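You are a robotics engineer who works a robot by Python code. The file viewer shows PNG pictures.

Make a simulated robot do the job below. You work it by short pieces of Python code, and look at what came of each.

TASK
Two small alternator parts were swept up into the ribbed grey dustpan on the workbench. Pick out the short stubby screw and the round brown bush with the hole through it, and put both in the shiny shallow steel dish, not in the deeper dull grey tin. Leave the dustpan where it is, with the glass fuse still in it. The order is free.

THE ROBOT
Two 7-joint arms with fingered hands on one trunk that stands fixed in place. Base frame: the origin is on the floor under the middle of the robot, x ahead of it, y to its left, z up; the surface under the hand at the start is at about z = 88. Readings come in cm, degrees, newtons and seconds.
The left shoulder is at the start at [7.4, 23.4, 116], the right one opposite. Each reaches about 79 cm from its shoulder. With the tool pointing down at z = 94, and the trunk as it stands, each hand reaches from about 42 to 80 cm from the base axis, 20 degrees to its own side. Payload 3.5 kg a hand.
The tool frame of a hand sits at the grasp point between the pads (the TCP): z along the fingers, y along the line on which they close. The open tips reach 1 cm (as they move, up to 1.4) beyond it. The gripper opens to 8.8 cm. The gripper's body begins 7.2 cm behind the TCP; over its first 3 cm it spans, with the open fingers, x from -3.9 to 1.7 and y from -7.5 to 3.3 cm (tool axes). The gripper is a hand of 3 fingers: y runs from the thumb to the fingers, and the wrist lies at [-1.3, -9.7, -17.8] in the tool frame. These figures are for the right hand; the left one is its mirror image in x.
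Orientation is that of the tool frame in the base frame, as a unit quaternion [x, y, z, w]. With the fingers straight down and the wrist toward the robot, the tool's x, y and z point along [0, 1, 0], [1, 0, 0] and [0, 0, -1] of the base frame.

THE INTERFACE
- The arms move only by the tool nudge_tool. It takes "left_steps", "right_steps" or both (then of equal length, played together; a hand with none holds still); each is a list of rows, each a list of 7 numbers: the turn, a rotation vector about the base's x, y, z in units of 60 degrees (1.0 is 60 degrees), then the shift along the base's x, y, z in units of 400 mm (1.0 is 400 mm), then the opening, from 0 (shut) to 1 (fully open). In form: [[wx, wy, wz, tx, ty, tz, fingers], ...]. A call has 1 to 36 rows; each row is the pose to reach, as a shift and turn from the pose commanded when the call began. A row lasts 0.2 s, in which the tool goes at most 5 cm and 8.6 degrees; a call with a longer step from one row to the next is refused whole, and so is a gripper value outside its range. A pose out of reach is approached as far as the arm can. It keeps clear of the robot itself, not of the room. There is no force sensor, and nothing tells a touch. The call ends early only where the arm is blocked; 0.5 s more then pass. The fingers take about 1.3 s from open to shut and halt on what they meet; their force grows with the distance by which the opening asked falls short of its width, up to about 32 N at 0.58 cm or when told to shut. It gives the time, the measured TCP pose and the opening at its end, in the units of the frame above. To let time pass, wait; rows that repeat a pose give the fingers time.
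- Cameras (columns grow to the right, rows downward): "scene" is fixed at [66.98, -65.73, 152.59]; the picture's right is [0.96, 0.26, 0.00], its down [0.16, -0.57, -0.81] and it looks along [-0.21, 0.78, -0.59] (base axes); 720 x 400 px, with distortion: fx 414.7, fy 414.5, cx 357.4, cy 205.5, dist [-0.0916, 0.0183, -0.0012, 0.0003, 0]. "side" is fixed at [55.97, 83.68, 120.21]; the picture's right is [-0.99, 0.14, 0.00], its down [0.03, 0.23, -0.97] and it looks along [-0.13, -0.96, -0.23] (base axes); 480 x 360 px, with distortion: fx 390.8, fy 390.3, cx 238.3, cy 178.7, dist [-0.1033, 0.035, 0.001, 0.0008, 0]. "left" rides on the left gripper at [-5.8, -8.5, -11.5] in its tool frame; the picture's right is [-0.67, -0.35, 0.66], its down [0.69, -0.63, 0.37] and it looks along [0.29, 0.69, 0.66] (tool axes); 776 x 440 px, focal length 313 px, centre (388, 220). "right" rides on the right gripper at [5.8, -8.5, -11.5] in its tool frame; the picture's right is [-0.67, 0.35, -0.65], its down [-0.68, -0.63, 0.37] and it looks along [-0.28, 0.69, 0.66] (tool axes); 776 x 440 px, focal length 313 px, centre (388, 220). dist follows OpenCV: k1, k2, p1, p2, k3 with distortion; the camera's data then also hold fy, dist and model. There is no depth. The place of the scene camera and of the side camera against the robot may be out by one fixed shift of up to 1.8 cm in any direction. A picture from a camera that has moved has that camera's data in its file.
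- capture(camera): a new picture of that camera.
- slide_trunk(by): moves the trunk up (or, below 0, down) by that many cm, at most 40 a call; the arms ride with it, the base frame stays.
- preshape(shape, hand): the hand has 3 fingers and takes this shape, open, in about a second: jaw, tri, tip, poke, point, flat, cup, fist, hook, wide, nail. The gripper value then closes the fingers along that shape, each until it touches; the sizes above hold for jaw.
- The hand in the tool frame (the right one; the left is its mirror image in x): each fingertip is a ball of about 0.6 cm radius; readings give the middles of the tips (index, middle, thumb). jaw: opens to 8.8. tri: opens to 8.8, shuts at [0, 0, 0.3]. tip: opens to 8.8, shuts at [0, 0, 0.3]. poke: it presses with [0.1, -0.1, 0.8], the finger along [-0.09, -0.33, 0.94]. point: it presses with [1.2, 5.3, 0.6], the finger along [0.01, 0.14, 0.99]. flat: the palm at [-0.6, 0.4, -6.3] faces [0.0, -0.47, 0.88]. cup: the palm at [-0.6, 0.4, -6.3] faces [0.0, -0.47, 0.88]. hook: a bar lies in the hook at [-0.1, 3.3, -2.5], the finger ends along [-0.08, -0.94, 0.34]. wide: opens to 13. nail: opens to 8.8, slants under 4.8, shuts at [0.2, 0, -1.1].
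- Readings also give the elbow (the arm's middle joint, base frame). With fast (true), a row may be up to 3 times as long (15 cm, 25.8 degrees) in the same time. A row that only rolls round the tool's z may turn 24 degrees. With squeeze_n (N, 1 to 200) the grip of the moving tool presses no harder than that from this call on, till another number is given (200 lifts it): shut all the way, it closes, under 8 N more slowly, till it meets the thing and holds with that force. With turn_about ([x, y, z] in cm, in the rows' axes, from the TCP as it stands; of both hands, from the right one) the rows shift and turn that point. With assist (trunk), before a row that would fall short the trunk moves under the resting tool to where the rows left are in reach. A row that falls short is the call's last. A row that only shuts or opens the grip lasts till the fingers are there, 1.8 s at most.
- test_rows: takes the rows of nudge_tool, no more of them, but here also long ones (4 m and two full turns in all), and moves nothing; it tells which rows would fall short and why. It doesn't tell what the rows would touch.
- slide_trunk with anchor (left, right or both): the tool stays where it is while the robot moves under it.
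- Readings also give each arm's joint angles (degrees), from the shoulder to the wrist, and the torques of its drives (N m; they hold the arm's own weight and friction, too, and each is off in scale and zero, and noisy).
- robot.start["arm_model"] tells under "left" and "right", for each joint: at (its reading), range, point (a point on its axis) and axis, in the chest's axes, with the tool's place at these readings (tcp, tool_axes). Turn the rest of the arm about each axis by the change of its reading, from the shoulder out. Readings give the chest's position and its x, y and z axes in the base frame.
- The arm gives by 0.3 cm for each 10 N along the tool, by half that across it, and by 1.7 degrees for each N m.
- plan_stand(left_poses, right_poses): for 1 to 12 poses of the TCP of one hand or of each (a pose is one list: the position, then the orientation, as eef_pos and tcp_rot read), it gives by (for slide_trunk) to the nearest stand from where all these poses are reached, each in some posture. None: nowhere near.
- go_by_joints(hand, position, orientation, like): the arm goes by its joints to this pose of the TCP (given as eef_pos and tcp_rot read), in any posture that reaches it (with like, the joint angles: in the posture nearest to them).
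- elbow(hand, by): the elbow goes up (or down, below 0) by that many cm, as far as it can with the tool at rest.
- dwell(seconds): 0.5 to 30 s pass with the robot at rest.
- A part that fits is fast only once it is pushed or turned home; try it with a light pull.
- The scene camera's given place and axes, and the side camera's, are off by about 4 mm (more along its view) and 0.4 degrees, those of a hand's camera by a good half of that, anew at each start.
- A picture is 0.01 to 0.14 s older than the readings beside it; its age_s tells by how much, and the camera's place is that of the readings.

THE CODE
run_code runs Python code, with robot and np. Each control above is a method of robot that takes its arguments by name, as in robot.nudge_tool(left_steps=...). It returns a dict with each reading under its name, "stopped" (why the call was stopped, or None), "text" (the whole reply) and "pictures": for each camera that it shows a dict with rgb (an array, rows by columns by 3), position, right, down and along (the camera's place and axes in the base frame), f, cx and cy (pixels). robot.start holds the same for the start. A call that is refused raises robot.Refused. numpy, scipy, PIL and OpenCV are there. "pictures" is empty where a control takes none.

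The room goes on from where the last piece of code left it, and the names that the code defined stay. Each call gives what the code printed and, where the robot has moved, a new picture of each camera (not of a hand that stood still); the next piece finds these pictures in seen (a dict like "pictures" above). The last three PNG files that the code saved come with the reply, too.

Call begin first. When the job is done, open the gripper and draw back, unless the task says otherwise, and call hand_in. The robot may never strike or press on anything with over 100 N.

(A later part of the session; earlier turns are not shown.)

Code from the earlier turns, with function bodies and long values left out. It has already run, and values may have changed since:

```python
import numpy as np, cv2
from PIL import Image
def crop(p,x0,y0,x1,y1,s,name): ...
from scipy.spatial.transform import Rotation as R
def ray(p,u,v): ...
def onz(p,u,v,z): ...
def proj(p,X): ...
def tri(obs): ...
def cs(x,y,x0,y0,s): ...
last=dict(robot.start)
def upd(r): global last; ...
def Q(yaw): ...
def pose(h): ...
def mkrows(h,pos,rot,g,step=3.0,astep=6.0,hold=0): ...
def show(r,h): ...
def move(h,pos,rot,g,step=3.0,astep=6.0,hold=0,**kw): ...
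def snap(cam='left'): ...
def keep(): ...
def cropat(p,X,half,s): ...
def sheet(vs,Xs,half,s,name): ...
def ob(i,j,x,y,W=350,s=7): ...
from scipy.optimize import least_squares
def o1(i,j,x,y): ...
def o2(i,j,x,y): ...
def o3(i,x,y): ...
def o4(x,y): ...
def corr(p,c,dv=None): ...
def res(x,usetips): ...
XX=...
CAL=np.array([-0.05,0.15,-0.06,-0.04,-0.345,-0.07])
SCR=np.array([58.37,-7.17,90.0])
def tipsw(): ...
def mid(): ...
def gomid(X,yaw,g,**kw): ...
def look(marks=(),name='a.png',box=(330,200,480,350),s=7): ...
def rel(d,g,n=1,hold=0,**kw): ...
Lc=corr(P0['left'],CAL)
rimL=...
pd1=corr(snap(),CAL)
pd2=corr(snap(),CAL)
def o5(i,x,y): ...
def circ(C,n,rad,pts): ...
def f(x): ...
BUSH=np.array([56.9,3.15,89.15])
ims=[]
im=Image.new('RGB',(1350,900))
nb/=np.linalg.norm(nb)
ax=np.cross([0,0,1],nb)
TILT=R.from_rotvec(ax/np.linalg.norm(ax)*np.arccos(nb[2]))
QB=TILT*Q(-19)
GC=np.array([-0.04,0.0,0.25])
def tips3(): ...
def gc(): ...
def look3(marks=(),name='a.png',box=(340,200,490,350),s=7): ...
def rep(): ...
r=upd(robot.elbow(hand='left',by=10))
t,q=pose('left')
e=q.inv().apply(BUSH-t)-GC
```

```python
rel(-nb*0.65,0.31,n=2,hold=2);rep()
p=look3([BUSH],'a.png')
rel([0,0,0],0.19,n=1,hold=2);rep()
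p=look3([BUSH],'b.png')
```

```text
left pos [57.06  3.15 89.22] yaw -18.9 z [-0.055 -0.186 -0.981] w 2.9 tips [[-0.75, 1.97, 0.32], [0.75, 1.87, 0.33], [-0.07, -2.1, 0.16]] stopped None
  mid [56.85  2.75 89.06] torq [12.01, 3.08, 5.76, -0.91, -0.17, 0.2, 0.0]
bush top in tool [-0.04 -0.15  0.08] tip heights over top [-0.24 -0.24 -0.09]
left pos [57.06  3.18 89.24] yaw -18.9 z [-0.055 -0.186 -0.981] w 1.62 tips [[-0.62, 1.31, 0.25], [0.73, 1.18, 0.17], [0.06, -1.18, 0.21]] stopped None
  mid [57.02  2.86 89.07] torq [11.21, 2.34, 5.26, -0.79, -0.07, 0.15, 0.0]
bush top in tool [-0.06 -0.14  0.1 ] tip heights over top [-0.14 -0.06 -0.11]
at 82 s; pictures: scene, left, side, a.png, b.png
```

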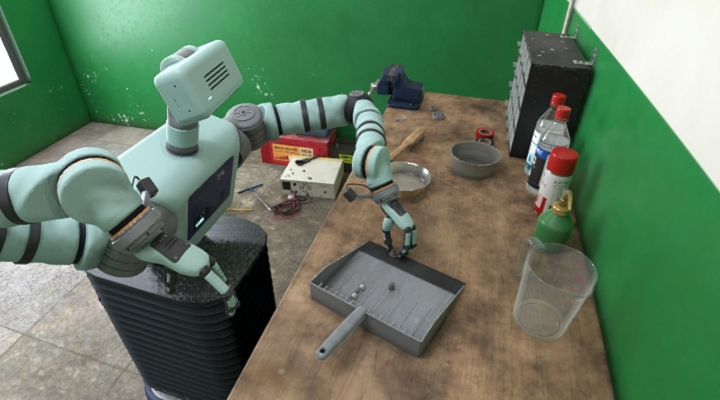

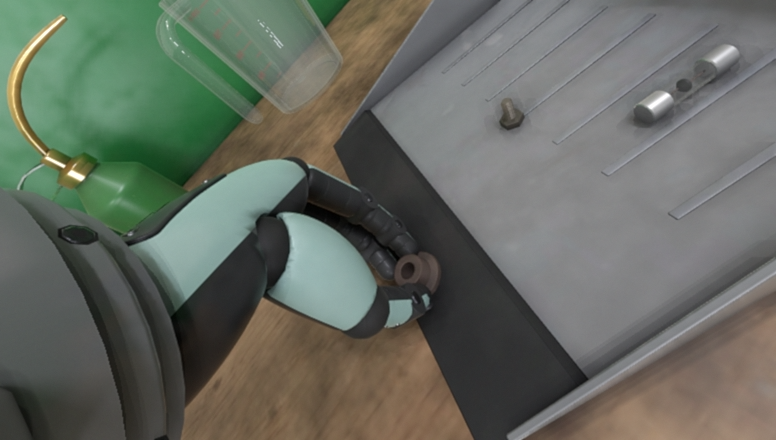

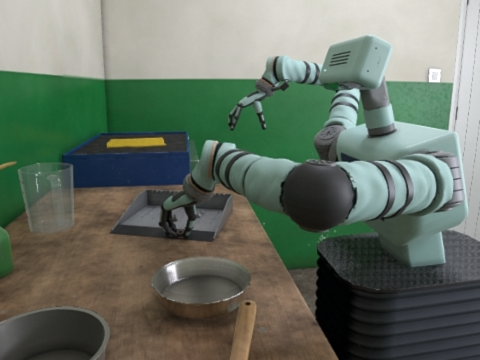

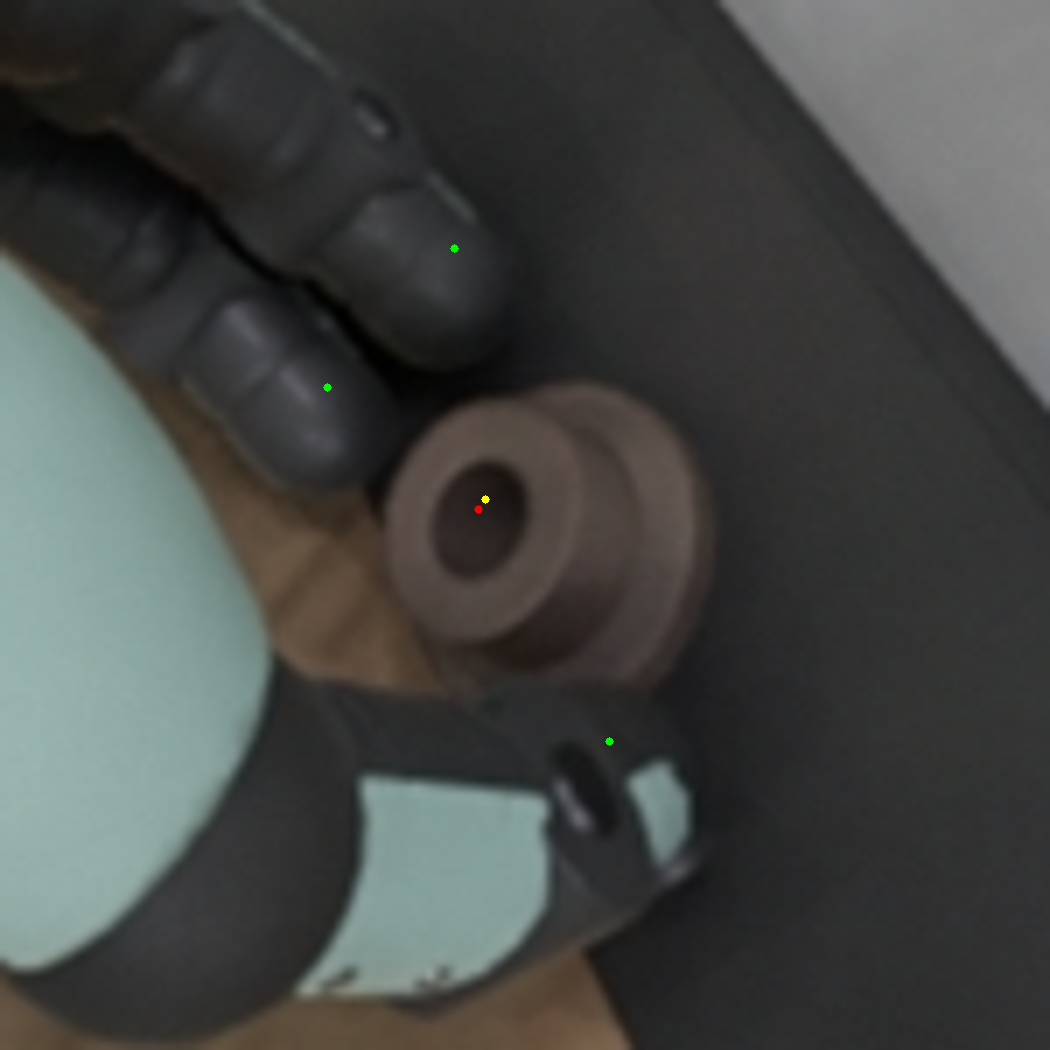

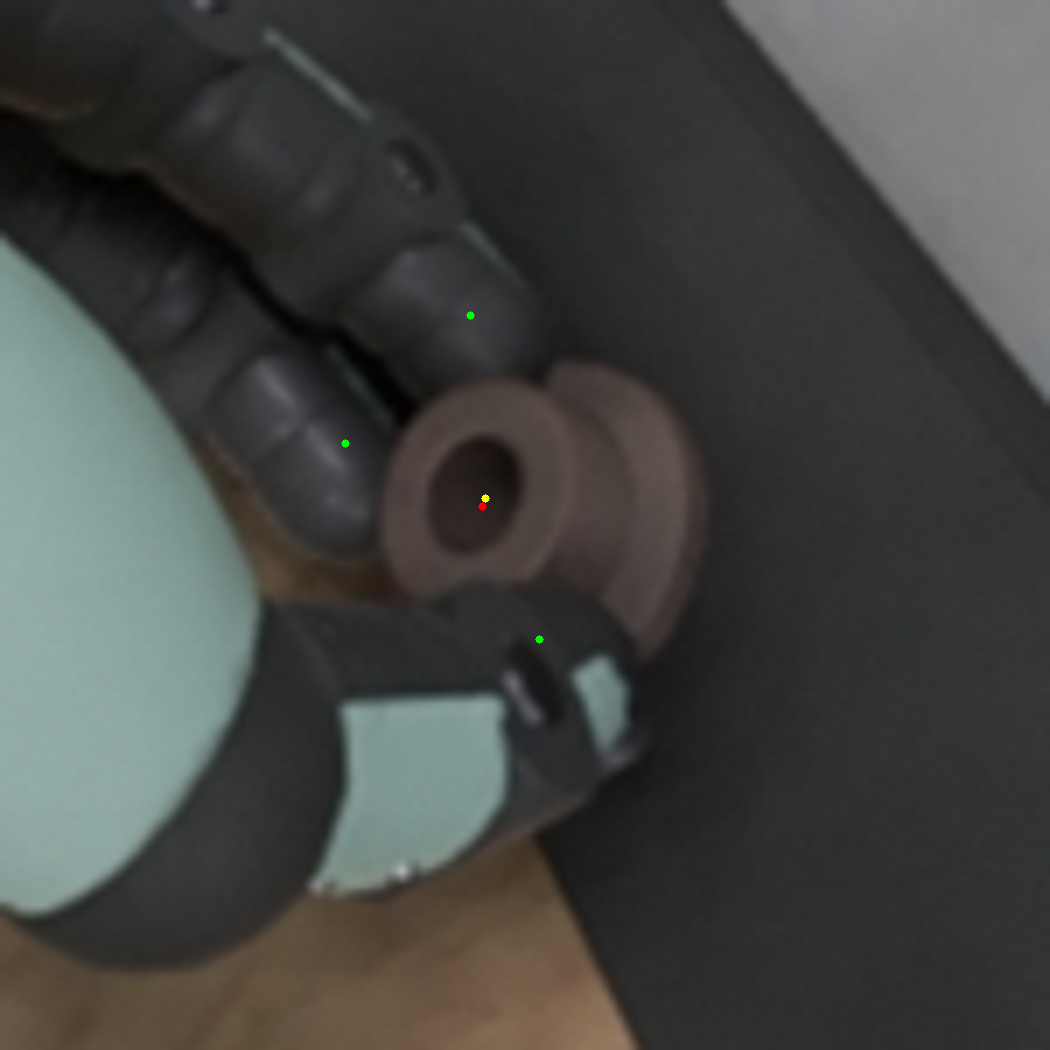

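```python
rel(-nb*0.1,0.19,n=1,hold=1);rep()
rel([0,0,0],0.0,n=1,hold=3,squeeze_n=6);rep()
p=look3([],'a.png')
rel(nb*1.6,0.0,n=4,hold=2);rep()
p=look3([],'b.png')
```

```text
left pos [56.87  3.37 89.24] yaw -18.9 z [-0.053 -0.187 -0.981] w 1.65 tips [[-0.62, 1.31, 0.25], [0.74, 1.09, 0.25], [-0.01, -1.41, 0.21]] stopped None
  mid [56.71  3.05 89.07] torq [10.18, 2.18, 4.52, -0.85, 0.04, 0.02, -0.05]
bush top in tool [-0.18  0.1   0.13] tip heights over top [-0.12 -0.11 -0.09]
left pos [56.91  3.41 89.27] yaw -18.9 z [-0.053 -0.187 -0.981] w 1.33 tips [[-0.72, 1.16, 0.3], [0.74, 1.09, 0.25], [0.03, -1.1, 0.22]] stopped None
  mid [56.81  3.03 89.08] torq [10.06, 2.05, 4.13, 0.06, 0.21, 0.11, 0.02]
bush top in tool [-0.22  0.07  0.17] tip heights over top [-0.13 -0.08 -0.06]
left pos [57.1   3.63 90.82] yaw -18.9 z [-0.055 -0.186 -0.981] w 1.0 tips [[-0.72, 1.08, 0.35], [0.63, 1.03, 0.25], [-0.1, -1.2, 0.16]] stopped None
  mid [56.9   3.22 90.65] torq [12.2, 3.29, 5.83, -0.97, -0.21, 0.19, 0.04]
bush top in tool [-0.18 -0.05  1.74] tip heights over top [1.39 1.49 1.58]
at 85 s; pictures: scene, left, side, a.png, b.png
```

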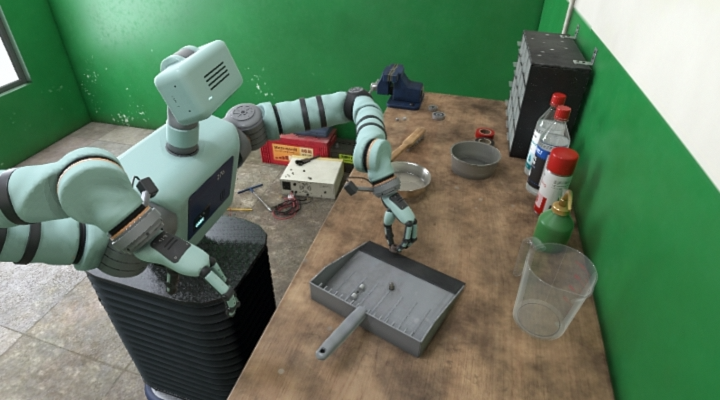

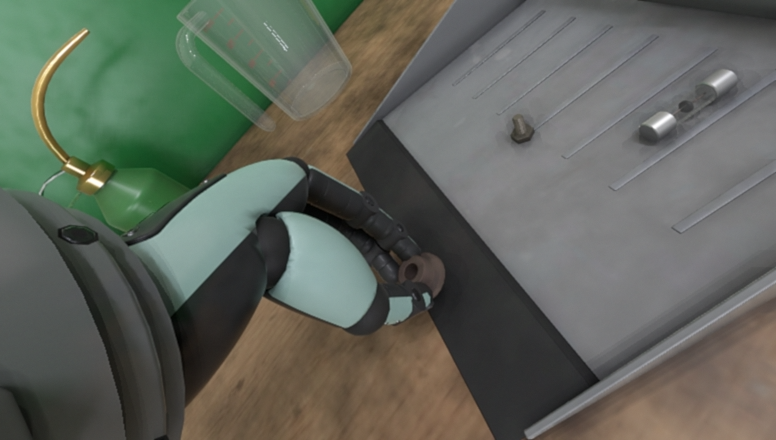

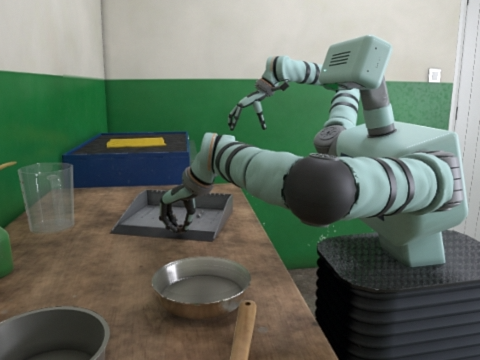

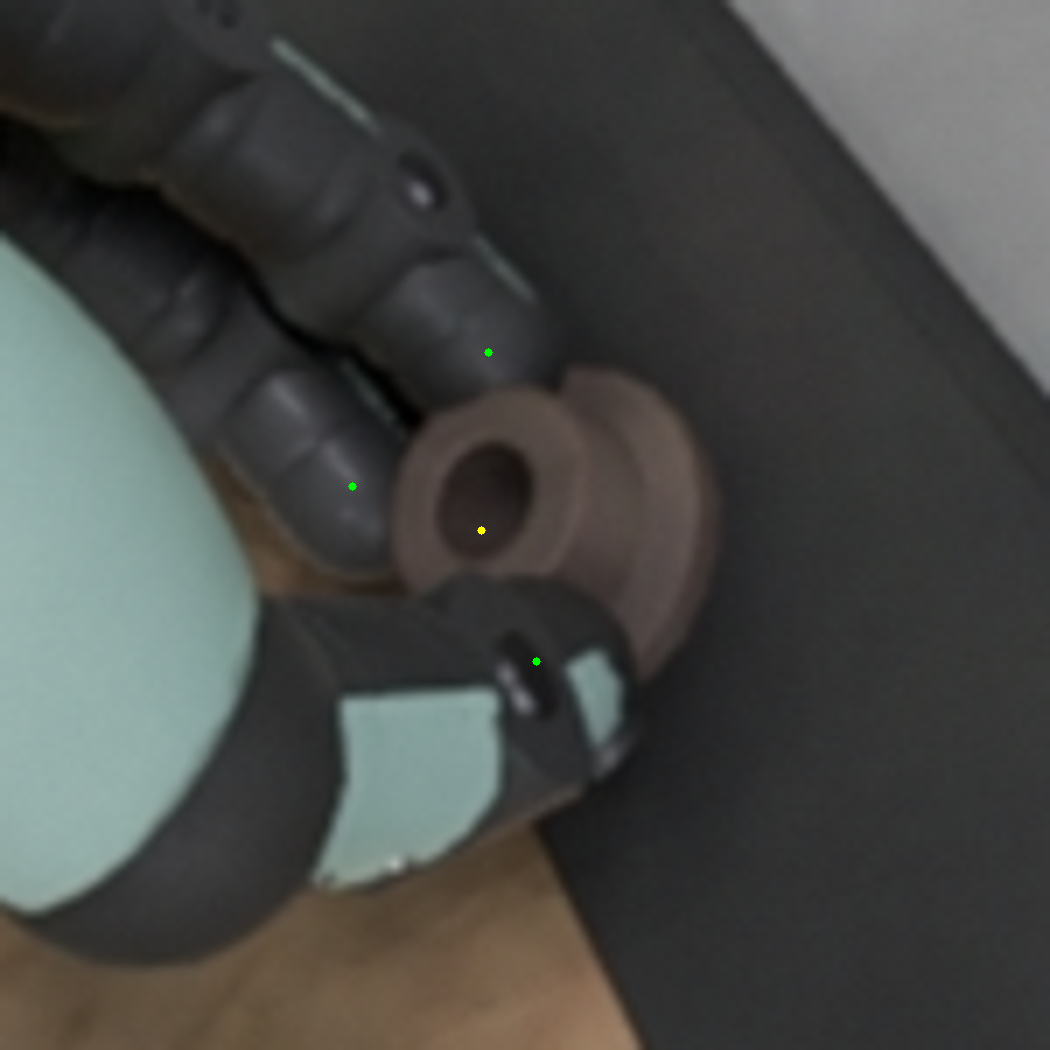

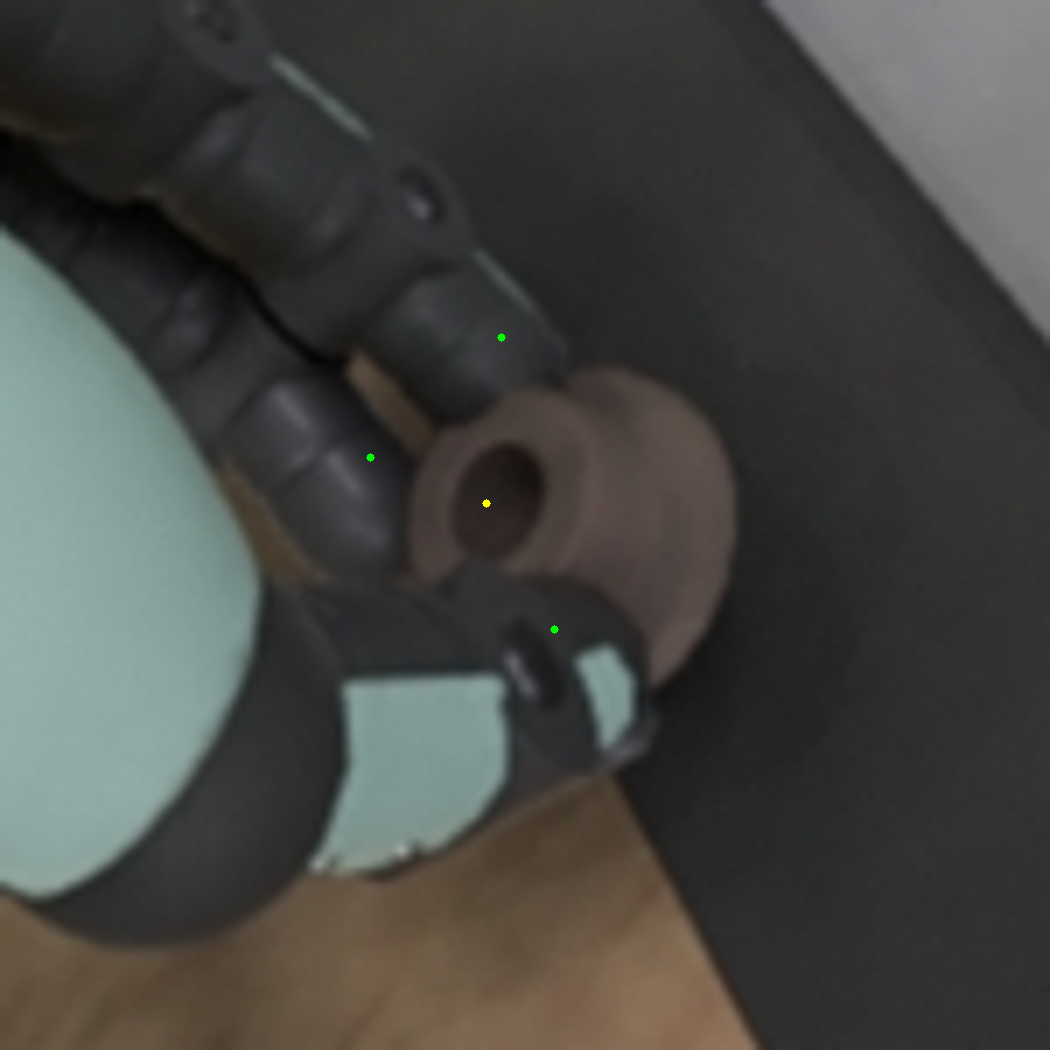

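```python
def gcrop():
    return snap()['rgb'][235:315,375:455].copy()
def strip(cs_,name='a.png',s=5):
    im=np.concatenate([np.array(Image.fromarray(c).resize((80*s,80*s),Image.BICUBIC)) for c in cs_],1)
    for k in range(len(cs_)):
        cv2.line(im,(k*80*s+36*s,0),(k*80*s+36*s,80*s),(0,255,0),1)
    cv2.line(im,(0,36*s),(im.shape[1],36*s),(0,255,0),1)
    Image.fromarray(im).save(name)
C=[gcrop()]
rel([-0.2,2.5,-0.3],0.0,n=5,hold=0);C.append(gcrop())
if last['left_width']>0.85:
    rel([-0.4,4,-0.2],0.0,n=6,hold=0);C.append(gcrop())
strip(C)
```

```text
left pos [56.77  6.17 90.35] yaw -18.9 z [-0.055 -0.186 -0.981] w 1.0 tips [[-0.72, 1.08, 0.35], [0.63, 1.03, 0.25], [-0.1, -1.2, 0.16]] stopped None
  mid [56.57  5.76 90.18] torq [11.64, 2.98, 5.67, -1.26, -0.17, 0.22, 0.0]
left pos [56.38 10.15 90.17] yaw -18.9 z [-0.054 -0.188 -0.981] w 1.03 tips [[-0.63, 1.05, 0.34], [0.63, 1.03, 0.25], [-0.02, -1.15, 0.13]] stopped None
  mid [56.22  9.82 90.  ] torq [11.2, 2.95, 5.65, -1.06, -0.11, 0.11, 0.02]
at 88 s; pictures: scene, left, side, a.png
```

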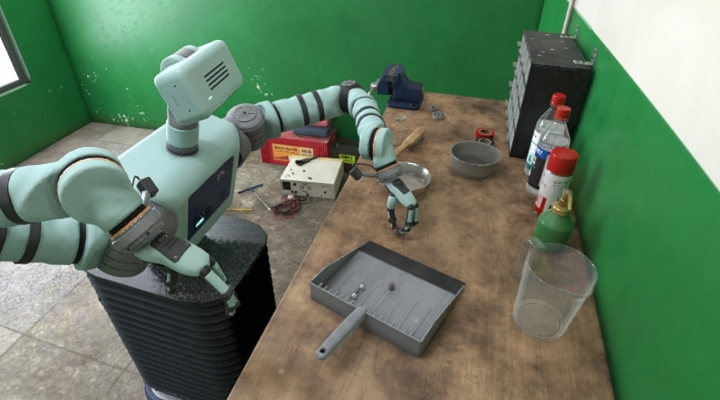

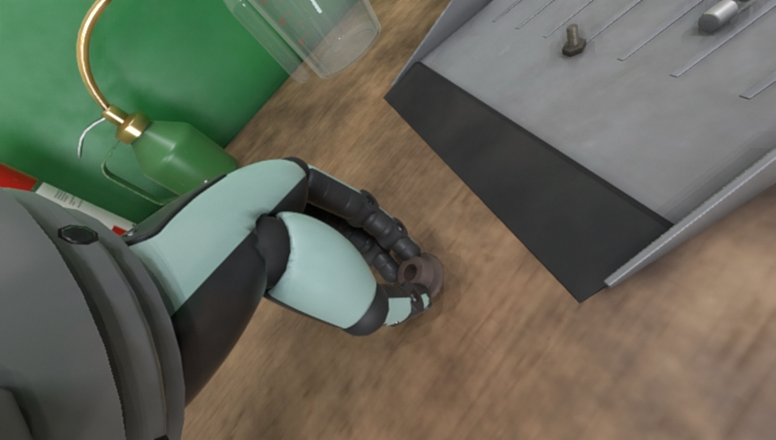

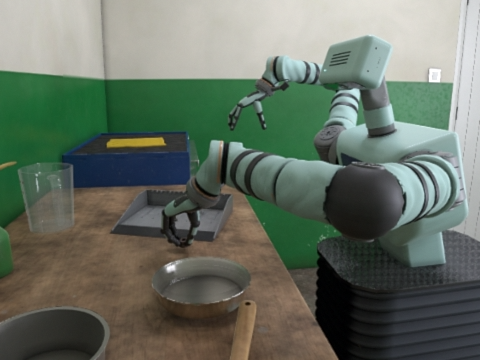

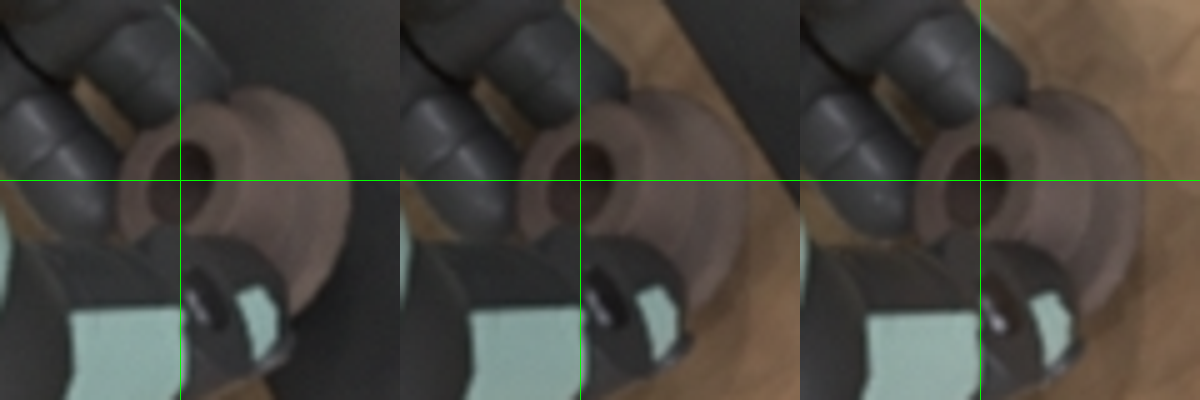

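```python
C=[gcrop()]
for d,n in (([-1,6,0.3],9),([-0.5,2,4.7],8),([-1.2,14.2,0],20)):
    if last['left_width']<0.8: print('grip changed');break
    rel(d,0.0,n=n);C.append(gcrop())
strip(C,s=4)
print(last['left_elbow'])
# dish floor from two earlier hand camera pictures
fl2=[cs(x,y,0,0,2) for x,y in[(1010,365),(900,395),(830,462),(1120,400),(1195,490),(1218,590),(1180,710),(1090,795),(990,811),(880,775),(812,690)]]
rim2=[cs(x,y,0,0,2) for x,y in[(1010,280),(880,310),(770,408),(1150,330),(1240,450),(1265,570),(1230,710),(1120,835),(850,852),(745,755)]]
fl1=[cs(x,y,0,0,2) for x,y in[(668,712),(650,770),(647,830),(650,870)]]
rim1=[cs(x,y,0,0,2) for x,y in[(605,675),(570,760),(558,850),(860,603),(915,700),(945,830)]]
flL=[cs(x,y,380,210,5) for x,y in[(450,214),(350,240),(270,310),(232,420),(245,520),(540,238)]]
def f(x):
    r=[]
    for p_,pts in((Lc,rimL),(pd1,rim1),(pd2,rim2)): r+=[np.linalg.norm(onz(p_,u,v,x[2])[:2]-x[:2])-x[3] for u,v in pts]
    for p_,pts in((Lc,flL),(pd1,fl1),(pd2,fl2)): r+=[np.linalg.norm(onz(p_,u,v,x[4])[:2]-x[:2])-x[5] for u,v in pts]
    return r
s=least_squares(f,[53.7,29.8,91.7,7,88.3,6]);print(s.x.round(2),np.abs(s.fun).max());DISH=s.x
```

```text
left pos [55.49 16.18 90.51] yaw -18.9 z [-0.055 -0.186 -0.981] w 0.88 tips [[-0.82, 1.07, 0.28], [0.82, 0.69, 0.28], [0.02, -1.12, 0.14]] stopped None
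  mid [55.33 15.78 90.38] torq [9.45, 3.65, 5.57, -1.18, -0.12, 0.38, 0.0]
left pos [54.96 18.21 95.18] yaw -18.8 z [-0.054 -0.188 -0.981] w 1.02 tips [[-0.68, 1.12, 0.29], [0.82, 0.69, 0.28], [0.02, -1.12, 0.14]] stopped None
  mid [54.84 17.86 95.03] torq [9.62, 3.27, 5.49, -1.64, -0.07, 0.29, 0.02]
left pos [53.7  32.23 95.28] yaw -18.9 z [-0.053 -0.187 -0.981] w 0.72 tips [[-0.76, 1.1, 0.43], [0.82, 0.69, 0.28], [-0.08, -1.12, 0.3]] stopped None
  mid [53.54 31.78 95.  ] torq [7.0, 4.74, 5.54, -2.06, 0.09, 0.47, 0.03]
[19.41, 51.49, 111.54]
[53.68 30.37 92.    7.51 89.15  6.35] 0.22384399565834823
at 97 s; pictures: scene, left, side, a.png
```

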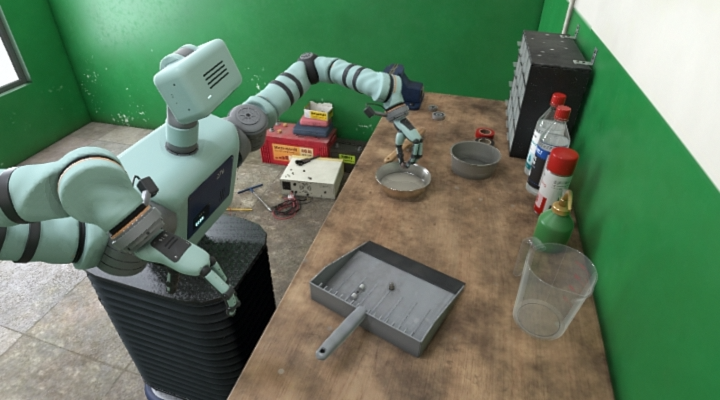

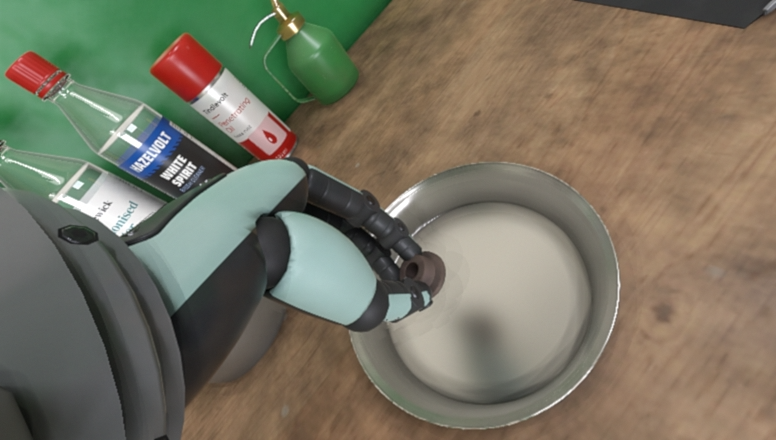

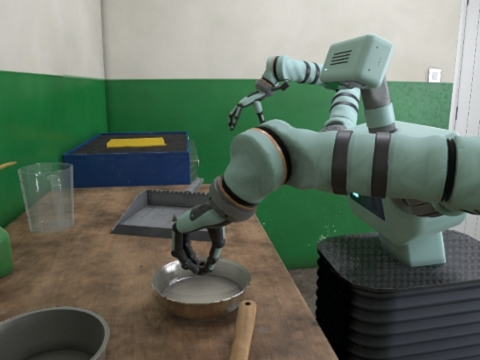

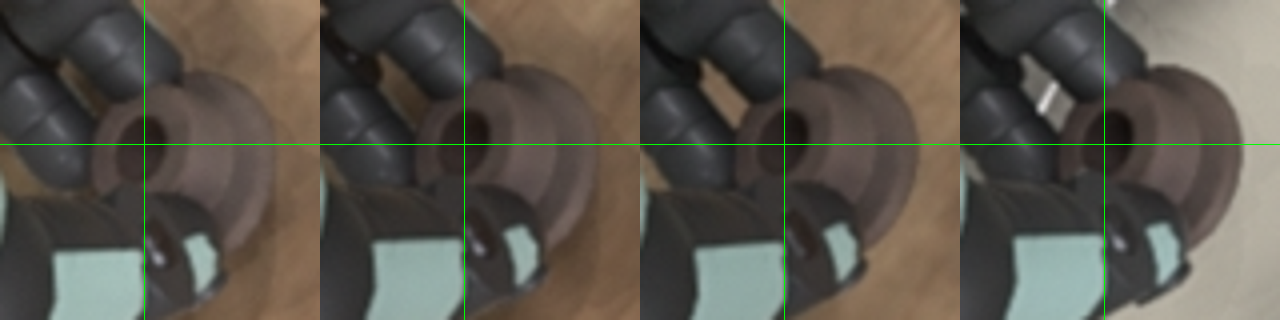

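```python
pd3=corr(snap(),CAL)
rel([0.2,0,-4.2],0.0,n=7,hold=1)
C=[gcrop()];T0=np.array(last['left_joint torques'])
for k in range(3):
    rel([0,0,-0.3],0.0,n=1,hold=1);C.append(gcrop())
    if np.abs(np.array(last['left_joint torques'])-T0)[:4].max()>1.0: print('touch?');break
strip(C,s=4)
pd4=corr(snap(),CAL)
Image.fromarray(pd4['rgb']).resize((1552,880),Image.BICUBIC).save('b.png')
```

```text
left pos [53.87 32.2  91.1 ] yaw -18.9 z [-0.054 -0.188 -0.981] w 0.73 tips [[-0.76, 1.1, 0.43], [0.82, 0.69, 0.28], [-0.11, -1.08, 0.2]] stopped None
  mid [53.72 31.73 90.88] torq [6.92, 4.83, 5.48, -1.58, 0.03, 0.45, 0.06]
left pos [53.89 32.46 90.83] yaw -18.9 z [-0.054 -0.188 -0.981] w 0.73 tips [[-0.76, 1.1, 0.43], [0.82, 0.69, 0.28], [-0.11, -1.08, 0.2]] stopped None
  mid [53.74 31.99 90.61] torq [6.54, 4.67, 4.99, -1.52, -0.02, 0.14, 0.01]
left pos [53.91 32.46 90.78] yaw -19.1 z [-0.053 -0.187 -0.981] w 0.73 tips [[-0.74, 1.13, 0.41], [0.82, 0.69, 0.28], [0.11, -1.14, 0.19]] stopped None
  mid [53.79 32.11 90.55] torq [4.3, 4.39, 2.8, -1.11, -0.16, -0.94, -0.06]
touch?
at 100 s; pictures: scene, left, side, a.png, b.png
```

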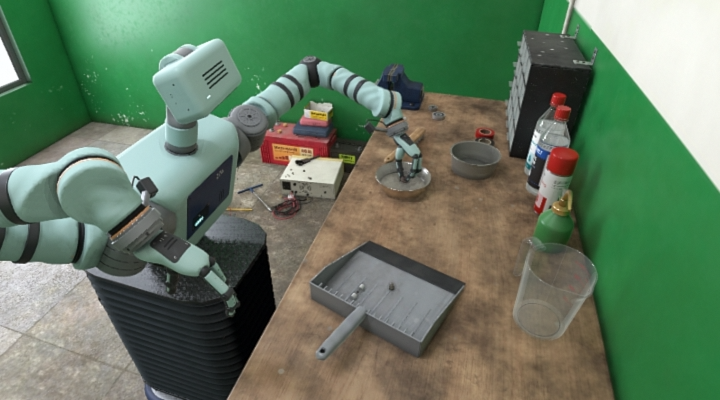

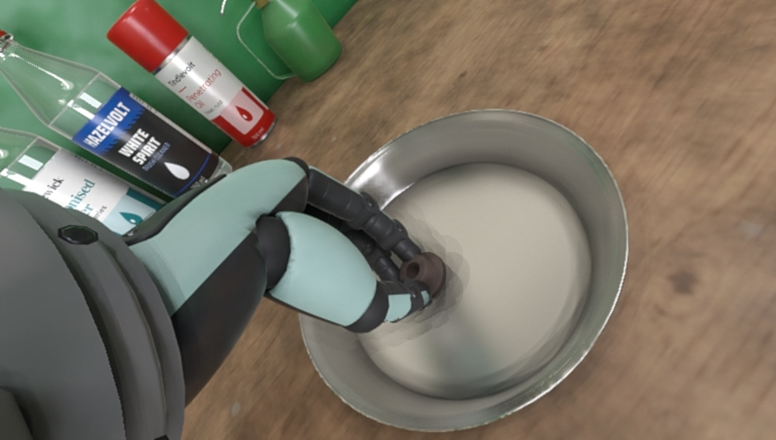

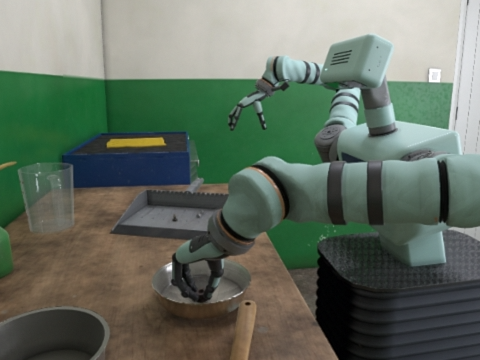

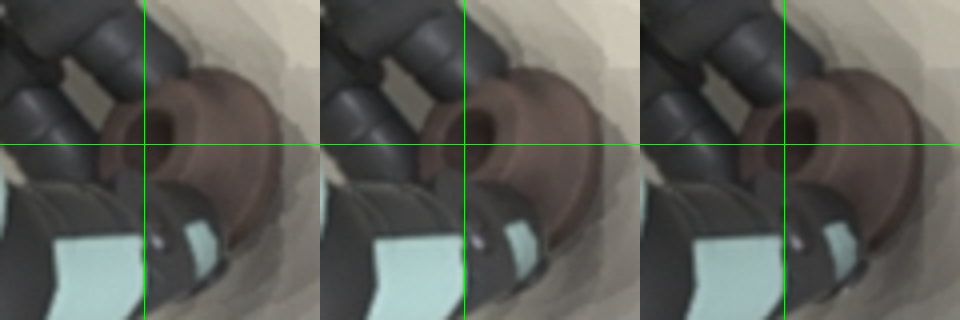

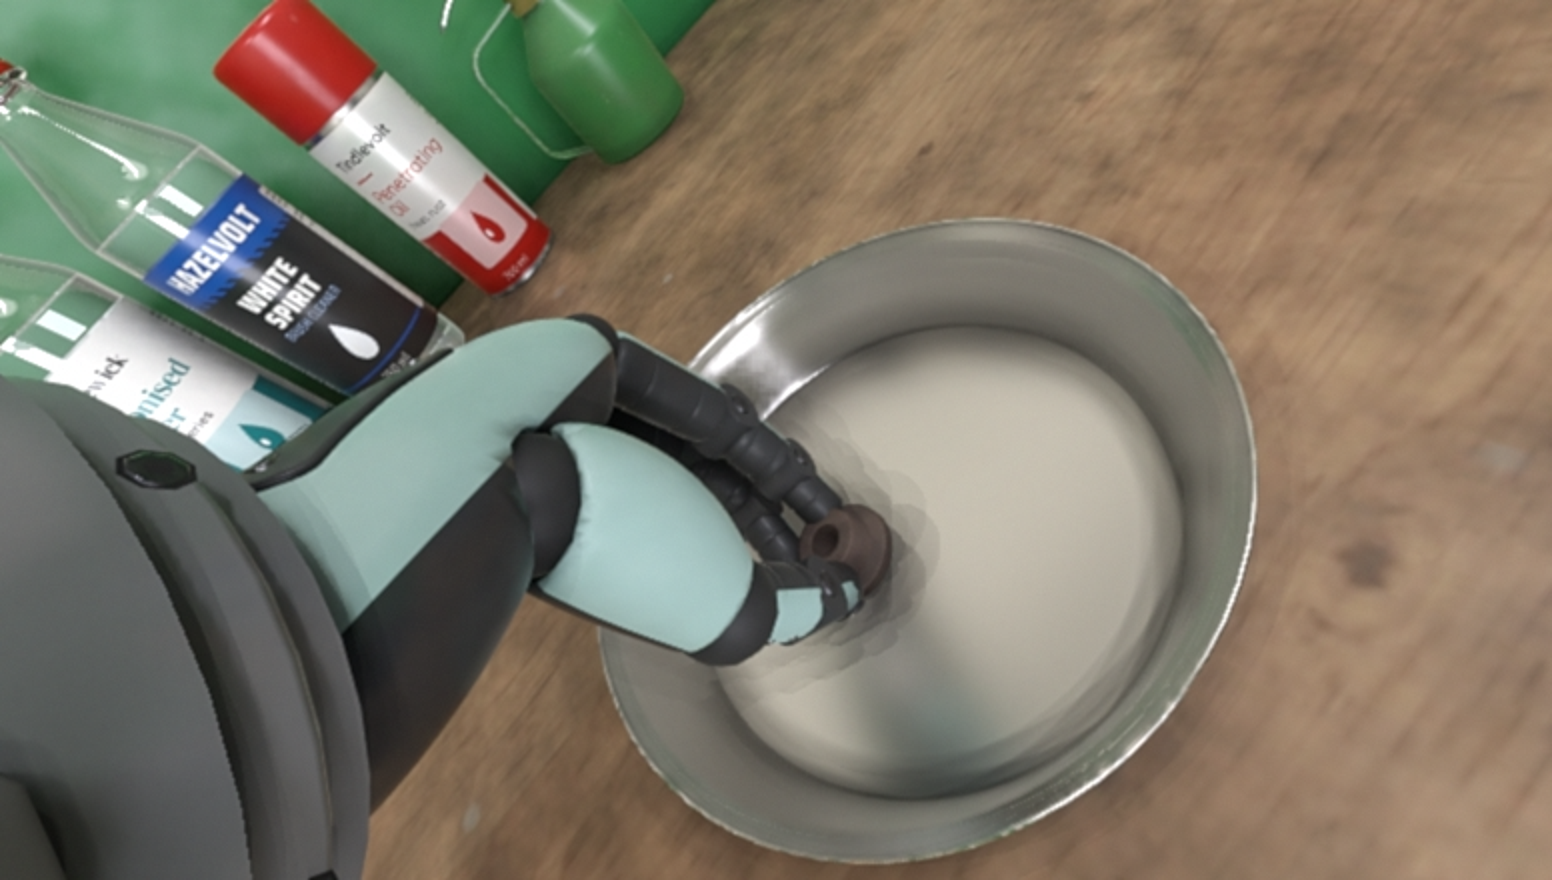

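```python
rel([0,0,0.2],0.0,n=1)
r=upd(robot.nudge_tool(left_steps=[[0,0,0,0,0,0,g] for g in(0.16,0.22,0.30,0.30)]));show(r,'left')
rel([0,0.5,7],0.30,n=7,hold=1)
p=look3([],box=(380,200,560,380),s=5)
```

```text
left pos [53.91 32.48 90.82] yaw -19.0 z [-0.054 -0.185 -0.981] w 0.84 tips [[-0.74, 1.13, 0.41], [0.82, 0.69, 0.28], [-0.06, -0.93, 0.15]] stopped None
  mid [53.86 32.02 90.62] torq [4.95, 5.28, 4.02, -1.69, -0.06, -0.3, -0.08]
left pos [53.94 32.27 90.66] yaw -18.9 z [-0.054 -0.188 -0.981] w 2.71 tips [[-0.69, 1.92, 0.3], [0.8, 1.88, 0.33], [0.12, -1.91, 0.23]] stopped None
left pos [53.93 32.8  97.69] yaw -18.9 z [-0.054 -0.188 -0.981] w 2.71 tips [[-0.69, 1.92, 0.3], [0.8, 1.88, 0.33], [0.12, -1.91, 0.23]] stopped None
  mid [53.83 32.48 97.49] torq [7.12, 4.15, 5.44, -1.88, 0.05, 0.54, 0.02]
at 105 s; pictures: scene, left, side, a.png
```

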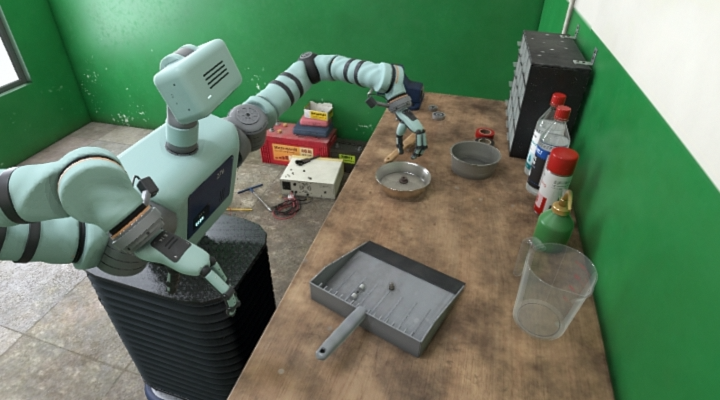

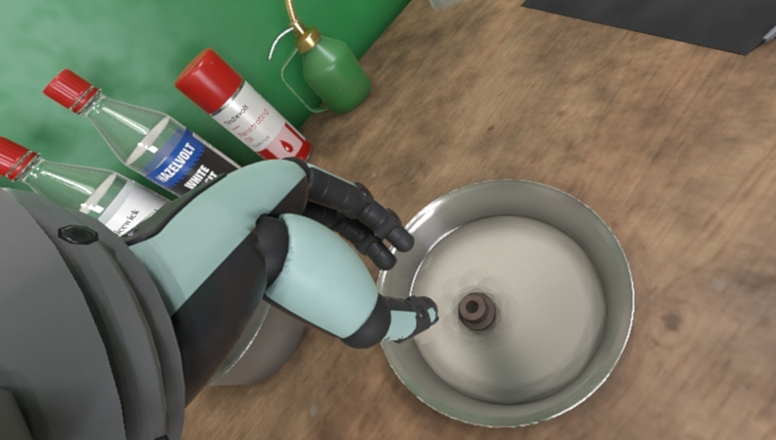

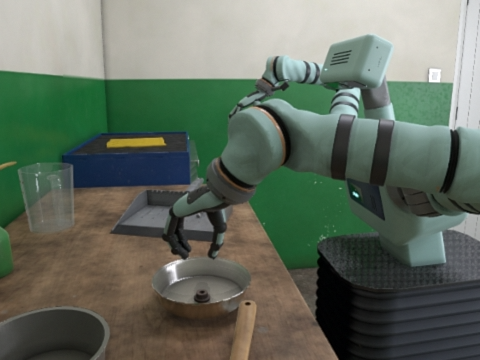

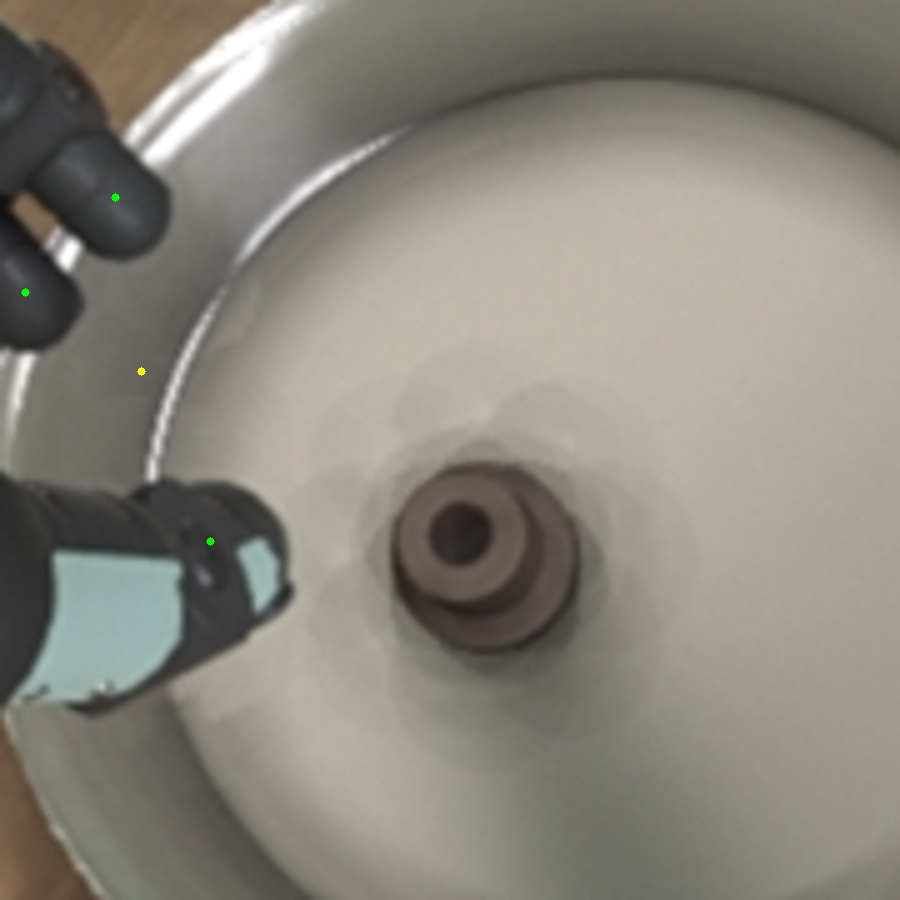

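```python
move('left',[55,20,101],Q(-19),0.30,step=3)
upd(robot.preshape(shape='nail',hand='left'))
OFF=np.array([-0.15,-0.05,-1.1]);YS=-49
gomid([58.37,-7.17,98],YS,0.25,step=3.5,hold=1)
print(last['left_elbow'],last['left_joint angles'])
gomid([58.37,-7.17,91.2],YS,0.25,step=1.4,hold=2)
print(last['left_elbow'],last['left_joint torques'])
HEAD=np.array([58.37,-7.17,88.73])
p=look([SCR,HEAD,XX['A'],XX['B'],XX['C']],box=(350,220,470,340),s=9)
```

```text
left pos [ 55.03  20.01 100.77] yaw -18.8 z [-0.001  0.004 -1.   ] w 2.71 tips [[-0.69, 1.92, 0.3], [0.8, 1.88, 0.33], [0.12, -1.91, 0.23]] stopped None
left pos [58.53 -7.1  96.96] yaw -49.5 z [-0.001 -0.003 -1.   ] w 2.3 tips [[-0.14, 1.75, -1.02], [0.79, -0.29, -3.97], [-0.07, -1.8, -1.23]] stopped None
  mid [58.44 -7.15 98.09]
[41.43, 27.08, 109.38] [111.0, 36.9, -65.8, 84.0, 105.1, -78.3, 47.0]
left pos [58.44 -7.17 90.19] yaw -48.9 z [-0.002 -0.001 -1.   ] w 2.3 tips [[-0.14, 1.75, -1.02], [0.79, -0.29, -3.97], [-0.07, -1.8, -1.23]] stopped None
  mid [58.35 -7.22 91.32]
[42.05, 27.61, 105.45] [13.98, 3.24, 5.58, -0.58, -0.04, 0.24, 0.01]
at 112 s; pictures: scene, left, side, a.png
```

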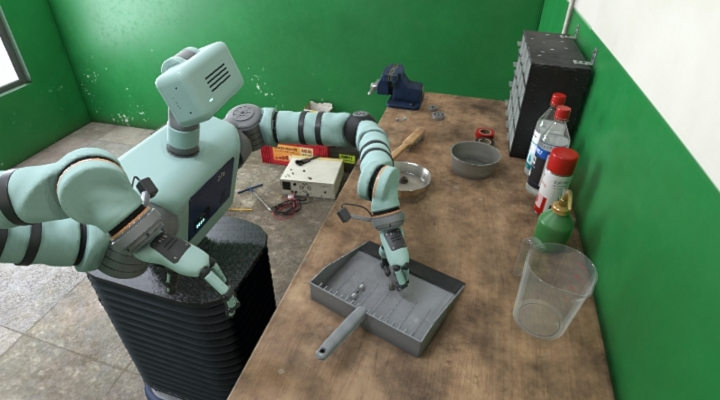

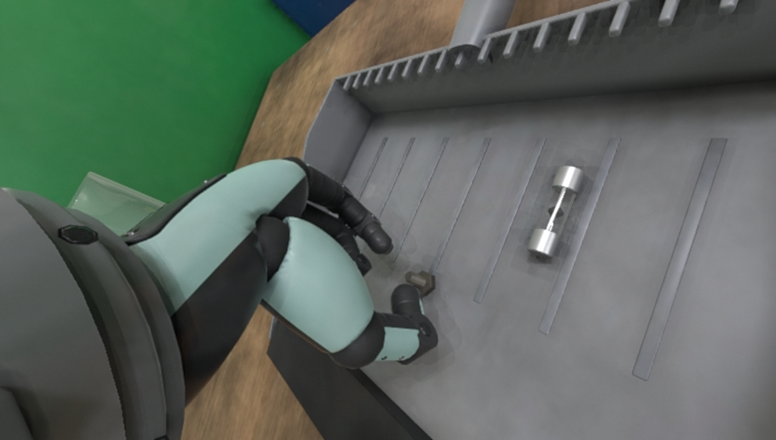

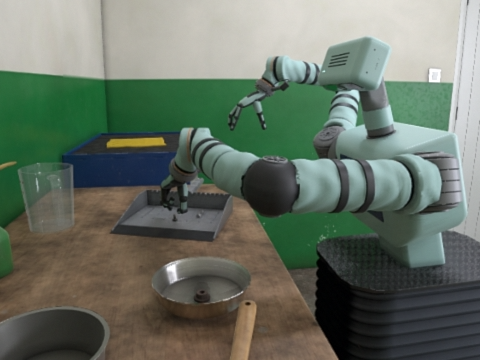

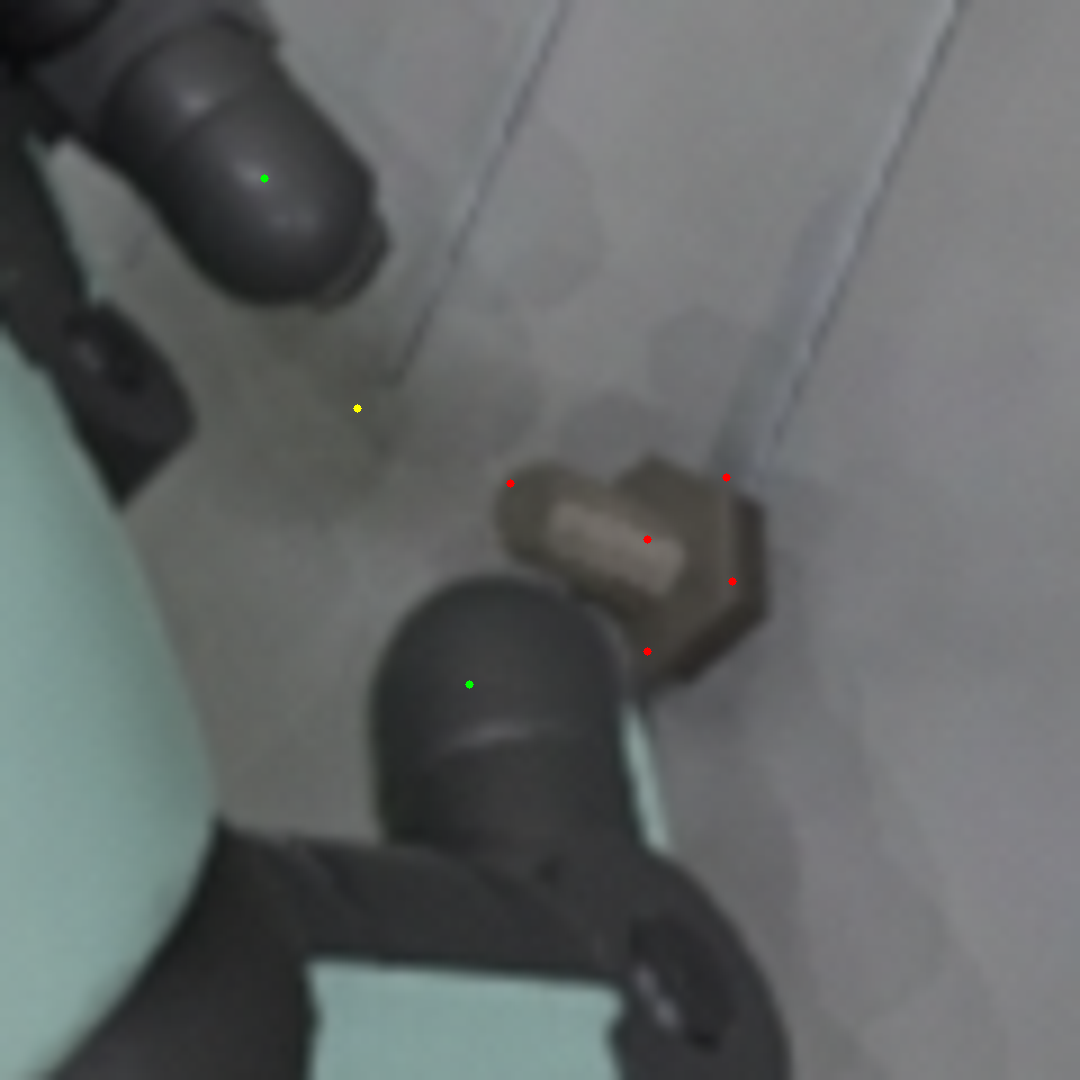

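```python
rel([0,0,-1.6],0.25,n=4,hold=2)
T0=np.array(last['left_joint torques'])
for k in range(5):
    rel([0,0,-0.15],0.25,n=1,hold=1)
    dT=np.array(last['left_joint torques'])-T0
    if dT[0]<-0.7: print('touch',dT.round(2));break
p=look([SCR,HEAD],box=(350,220,470,340),s=9)
```

```text
left pos [58.42 -7.02 88.62] yaw -48.9 z [-0.002 -0.001 -1.   ] w 2.3 tips [[-0.14, 1.75, -1.02], [0.79, -0.29, -3.97], [-0.07, -1.8, -1.23]] stopped None
  mid [58.33 -7.07 89.75] torq [13.91, 3.47, 5.7, -0.22, -0.09, 0.28, 0.05]
left pos [58.47 -7.29 88.5 ] yaw -48.9 z [-0.002 -0.001 -1.   ] w 2.3 tips [[-0.14, 1.75, -1.02], [0.79, -0.29, -3.97], [-0.07, -1.8, -1.23]] stopped None
  mid [58.38 -7.34 89.63] torq [13.74, 2.78, 5.61, -0.38, -0.08, 0.25, 0.03]
left pos [58.34 -7.14 88.32] yaw -48.9 z [-0.002 -0.001 -1.   ] w 2.3 tips [[-0.14, 1.75, -1.02], [0.79, -0.29, -3.97], [-0.07, -1.8, -1.23]] stopped None
  mid [58.25 -7.19 89.45] torq [13.6, 3.12, 5.59, -0.54, -0.06, 0.25, 0.02]
left pos [58.5  -7.17 88.23] yaw -48.9 z [-0.002 -0.001 -1.   ] w 2.3 tips [[-0.14, 1.75, -1.02], [0.79, -0.29, -3.97], [-0.07, -1.8, -1.23]] stopped None
  mid [58.41 -7.22 89.36] torq [13.3, 2.62, 5.59, -0.23, -0.16, 0.32, 0.06]
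left pos [58.43 -7.06 88.08] yaw -48.9 z [-0.002 -0.001 -1.   ] w 2.3 tips [[-0.14, 1.75, -1.02], [0.79, -0.29, -3.97], [-0.07, -1.8, -1.23]] stopped None
  mid [58.34 -7.11 89.21] torq [13.6, 2.56, 5.61, -0.54, -0.05, 0.29, 0.01]
left pos [58.44 -7.08 87.94] yaw -48.9 z [-0.002 -0.001 -1.   ] w 2.32 tips [[-0.14, 1.75, -1.02], [0.79, -0.29, -3.97], [-0.07, -1.8, -1.23]] stopped None
  mid [58.35 -7.13 89.07] torq [12.27, 2.67, 5.05, -0.76, -0.07, 0.05, -0.02]
touch [-1.64 -0.8  -0.65 -0.54  0.02 -0.23 -0.07]
at 115 s; pictures: scene, left, side, a.png
```

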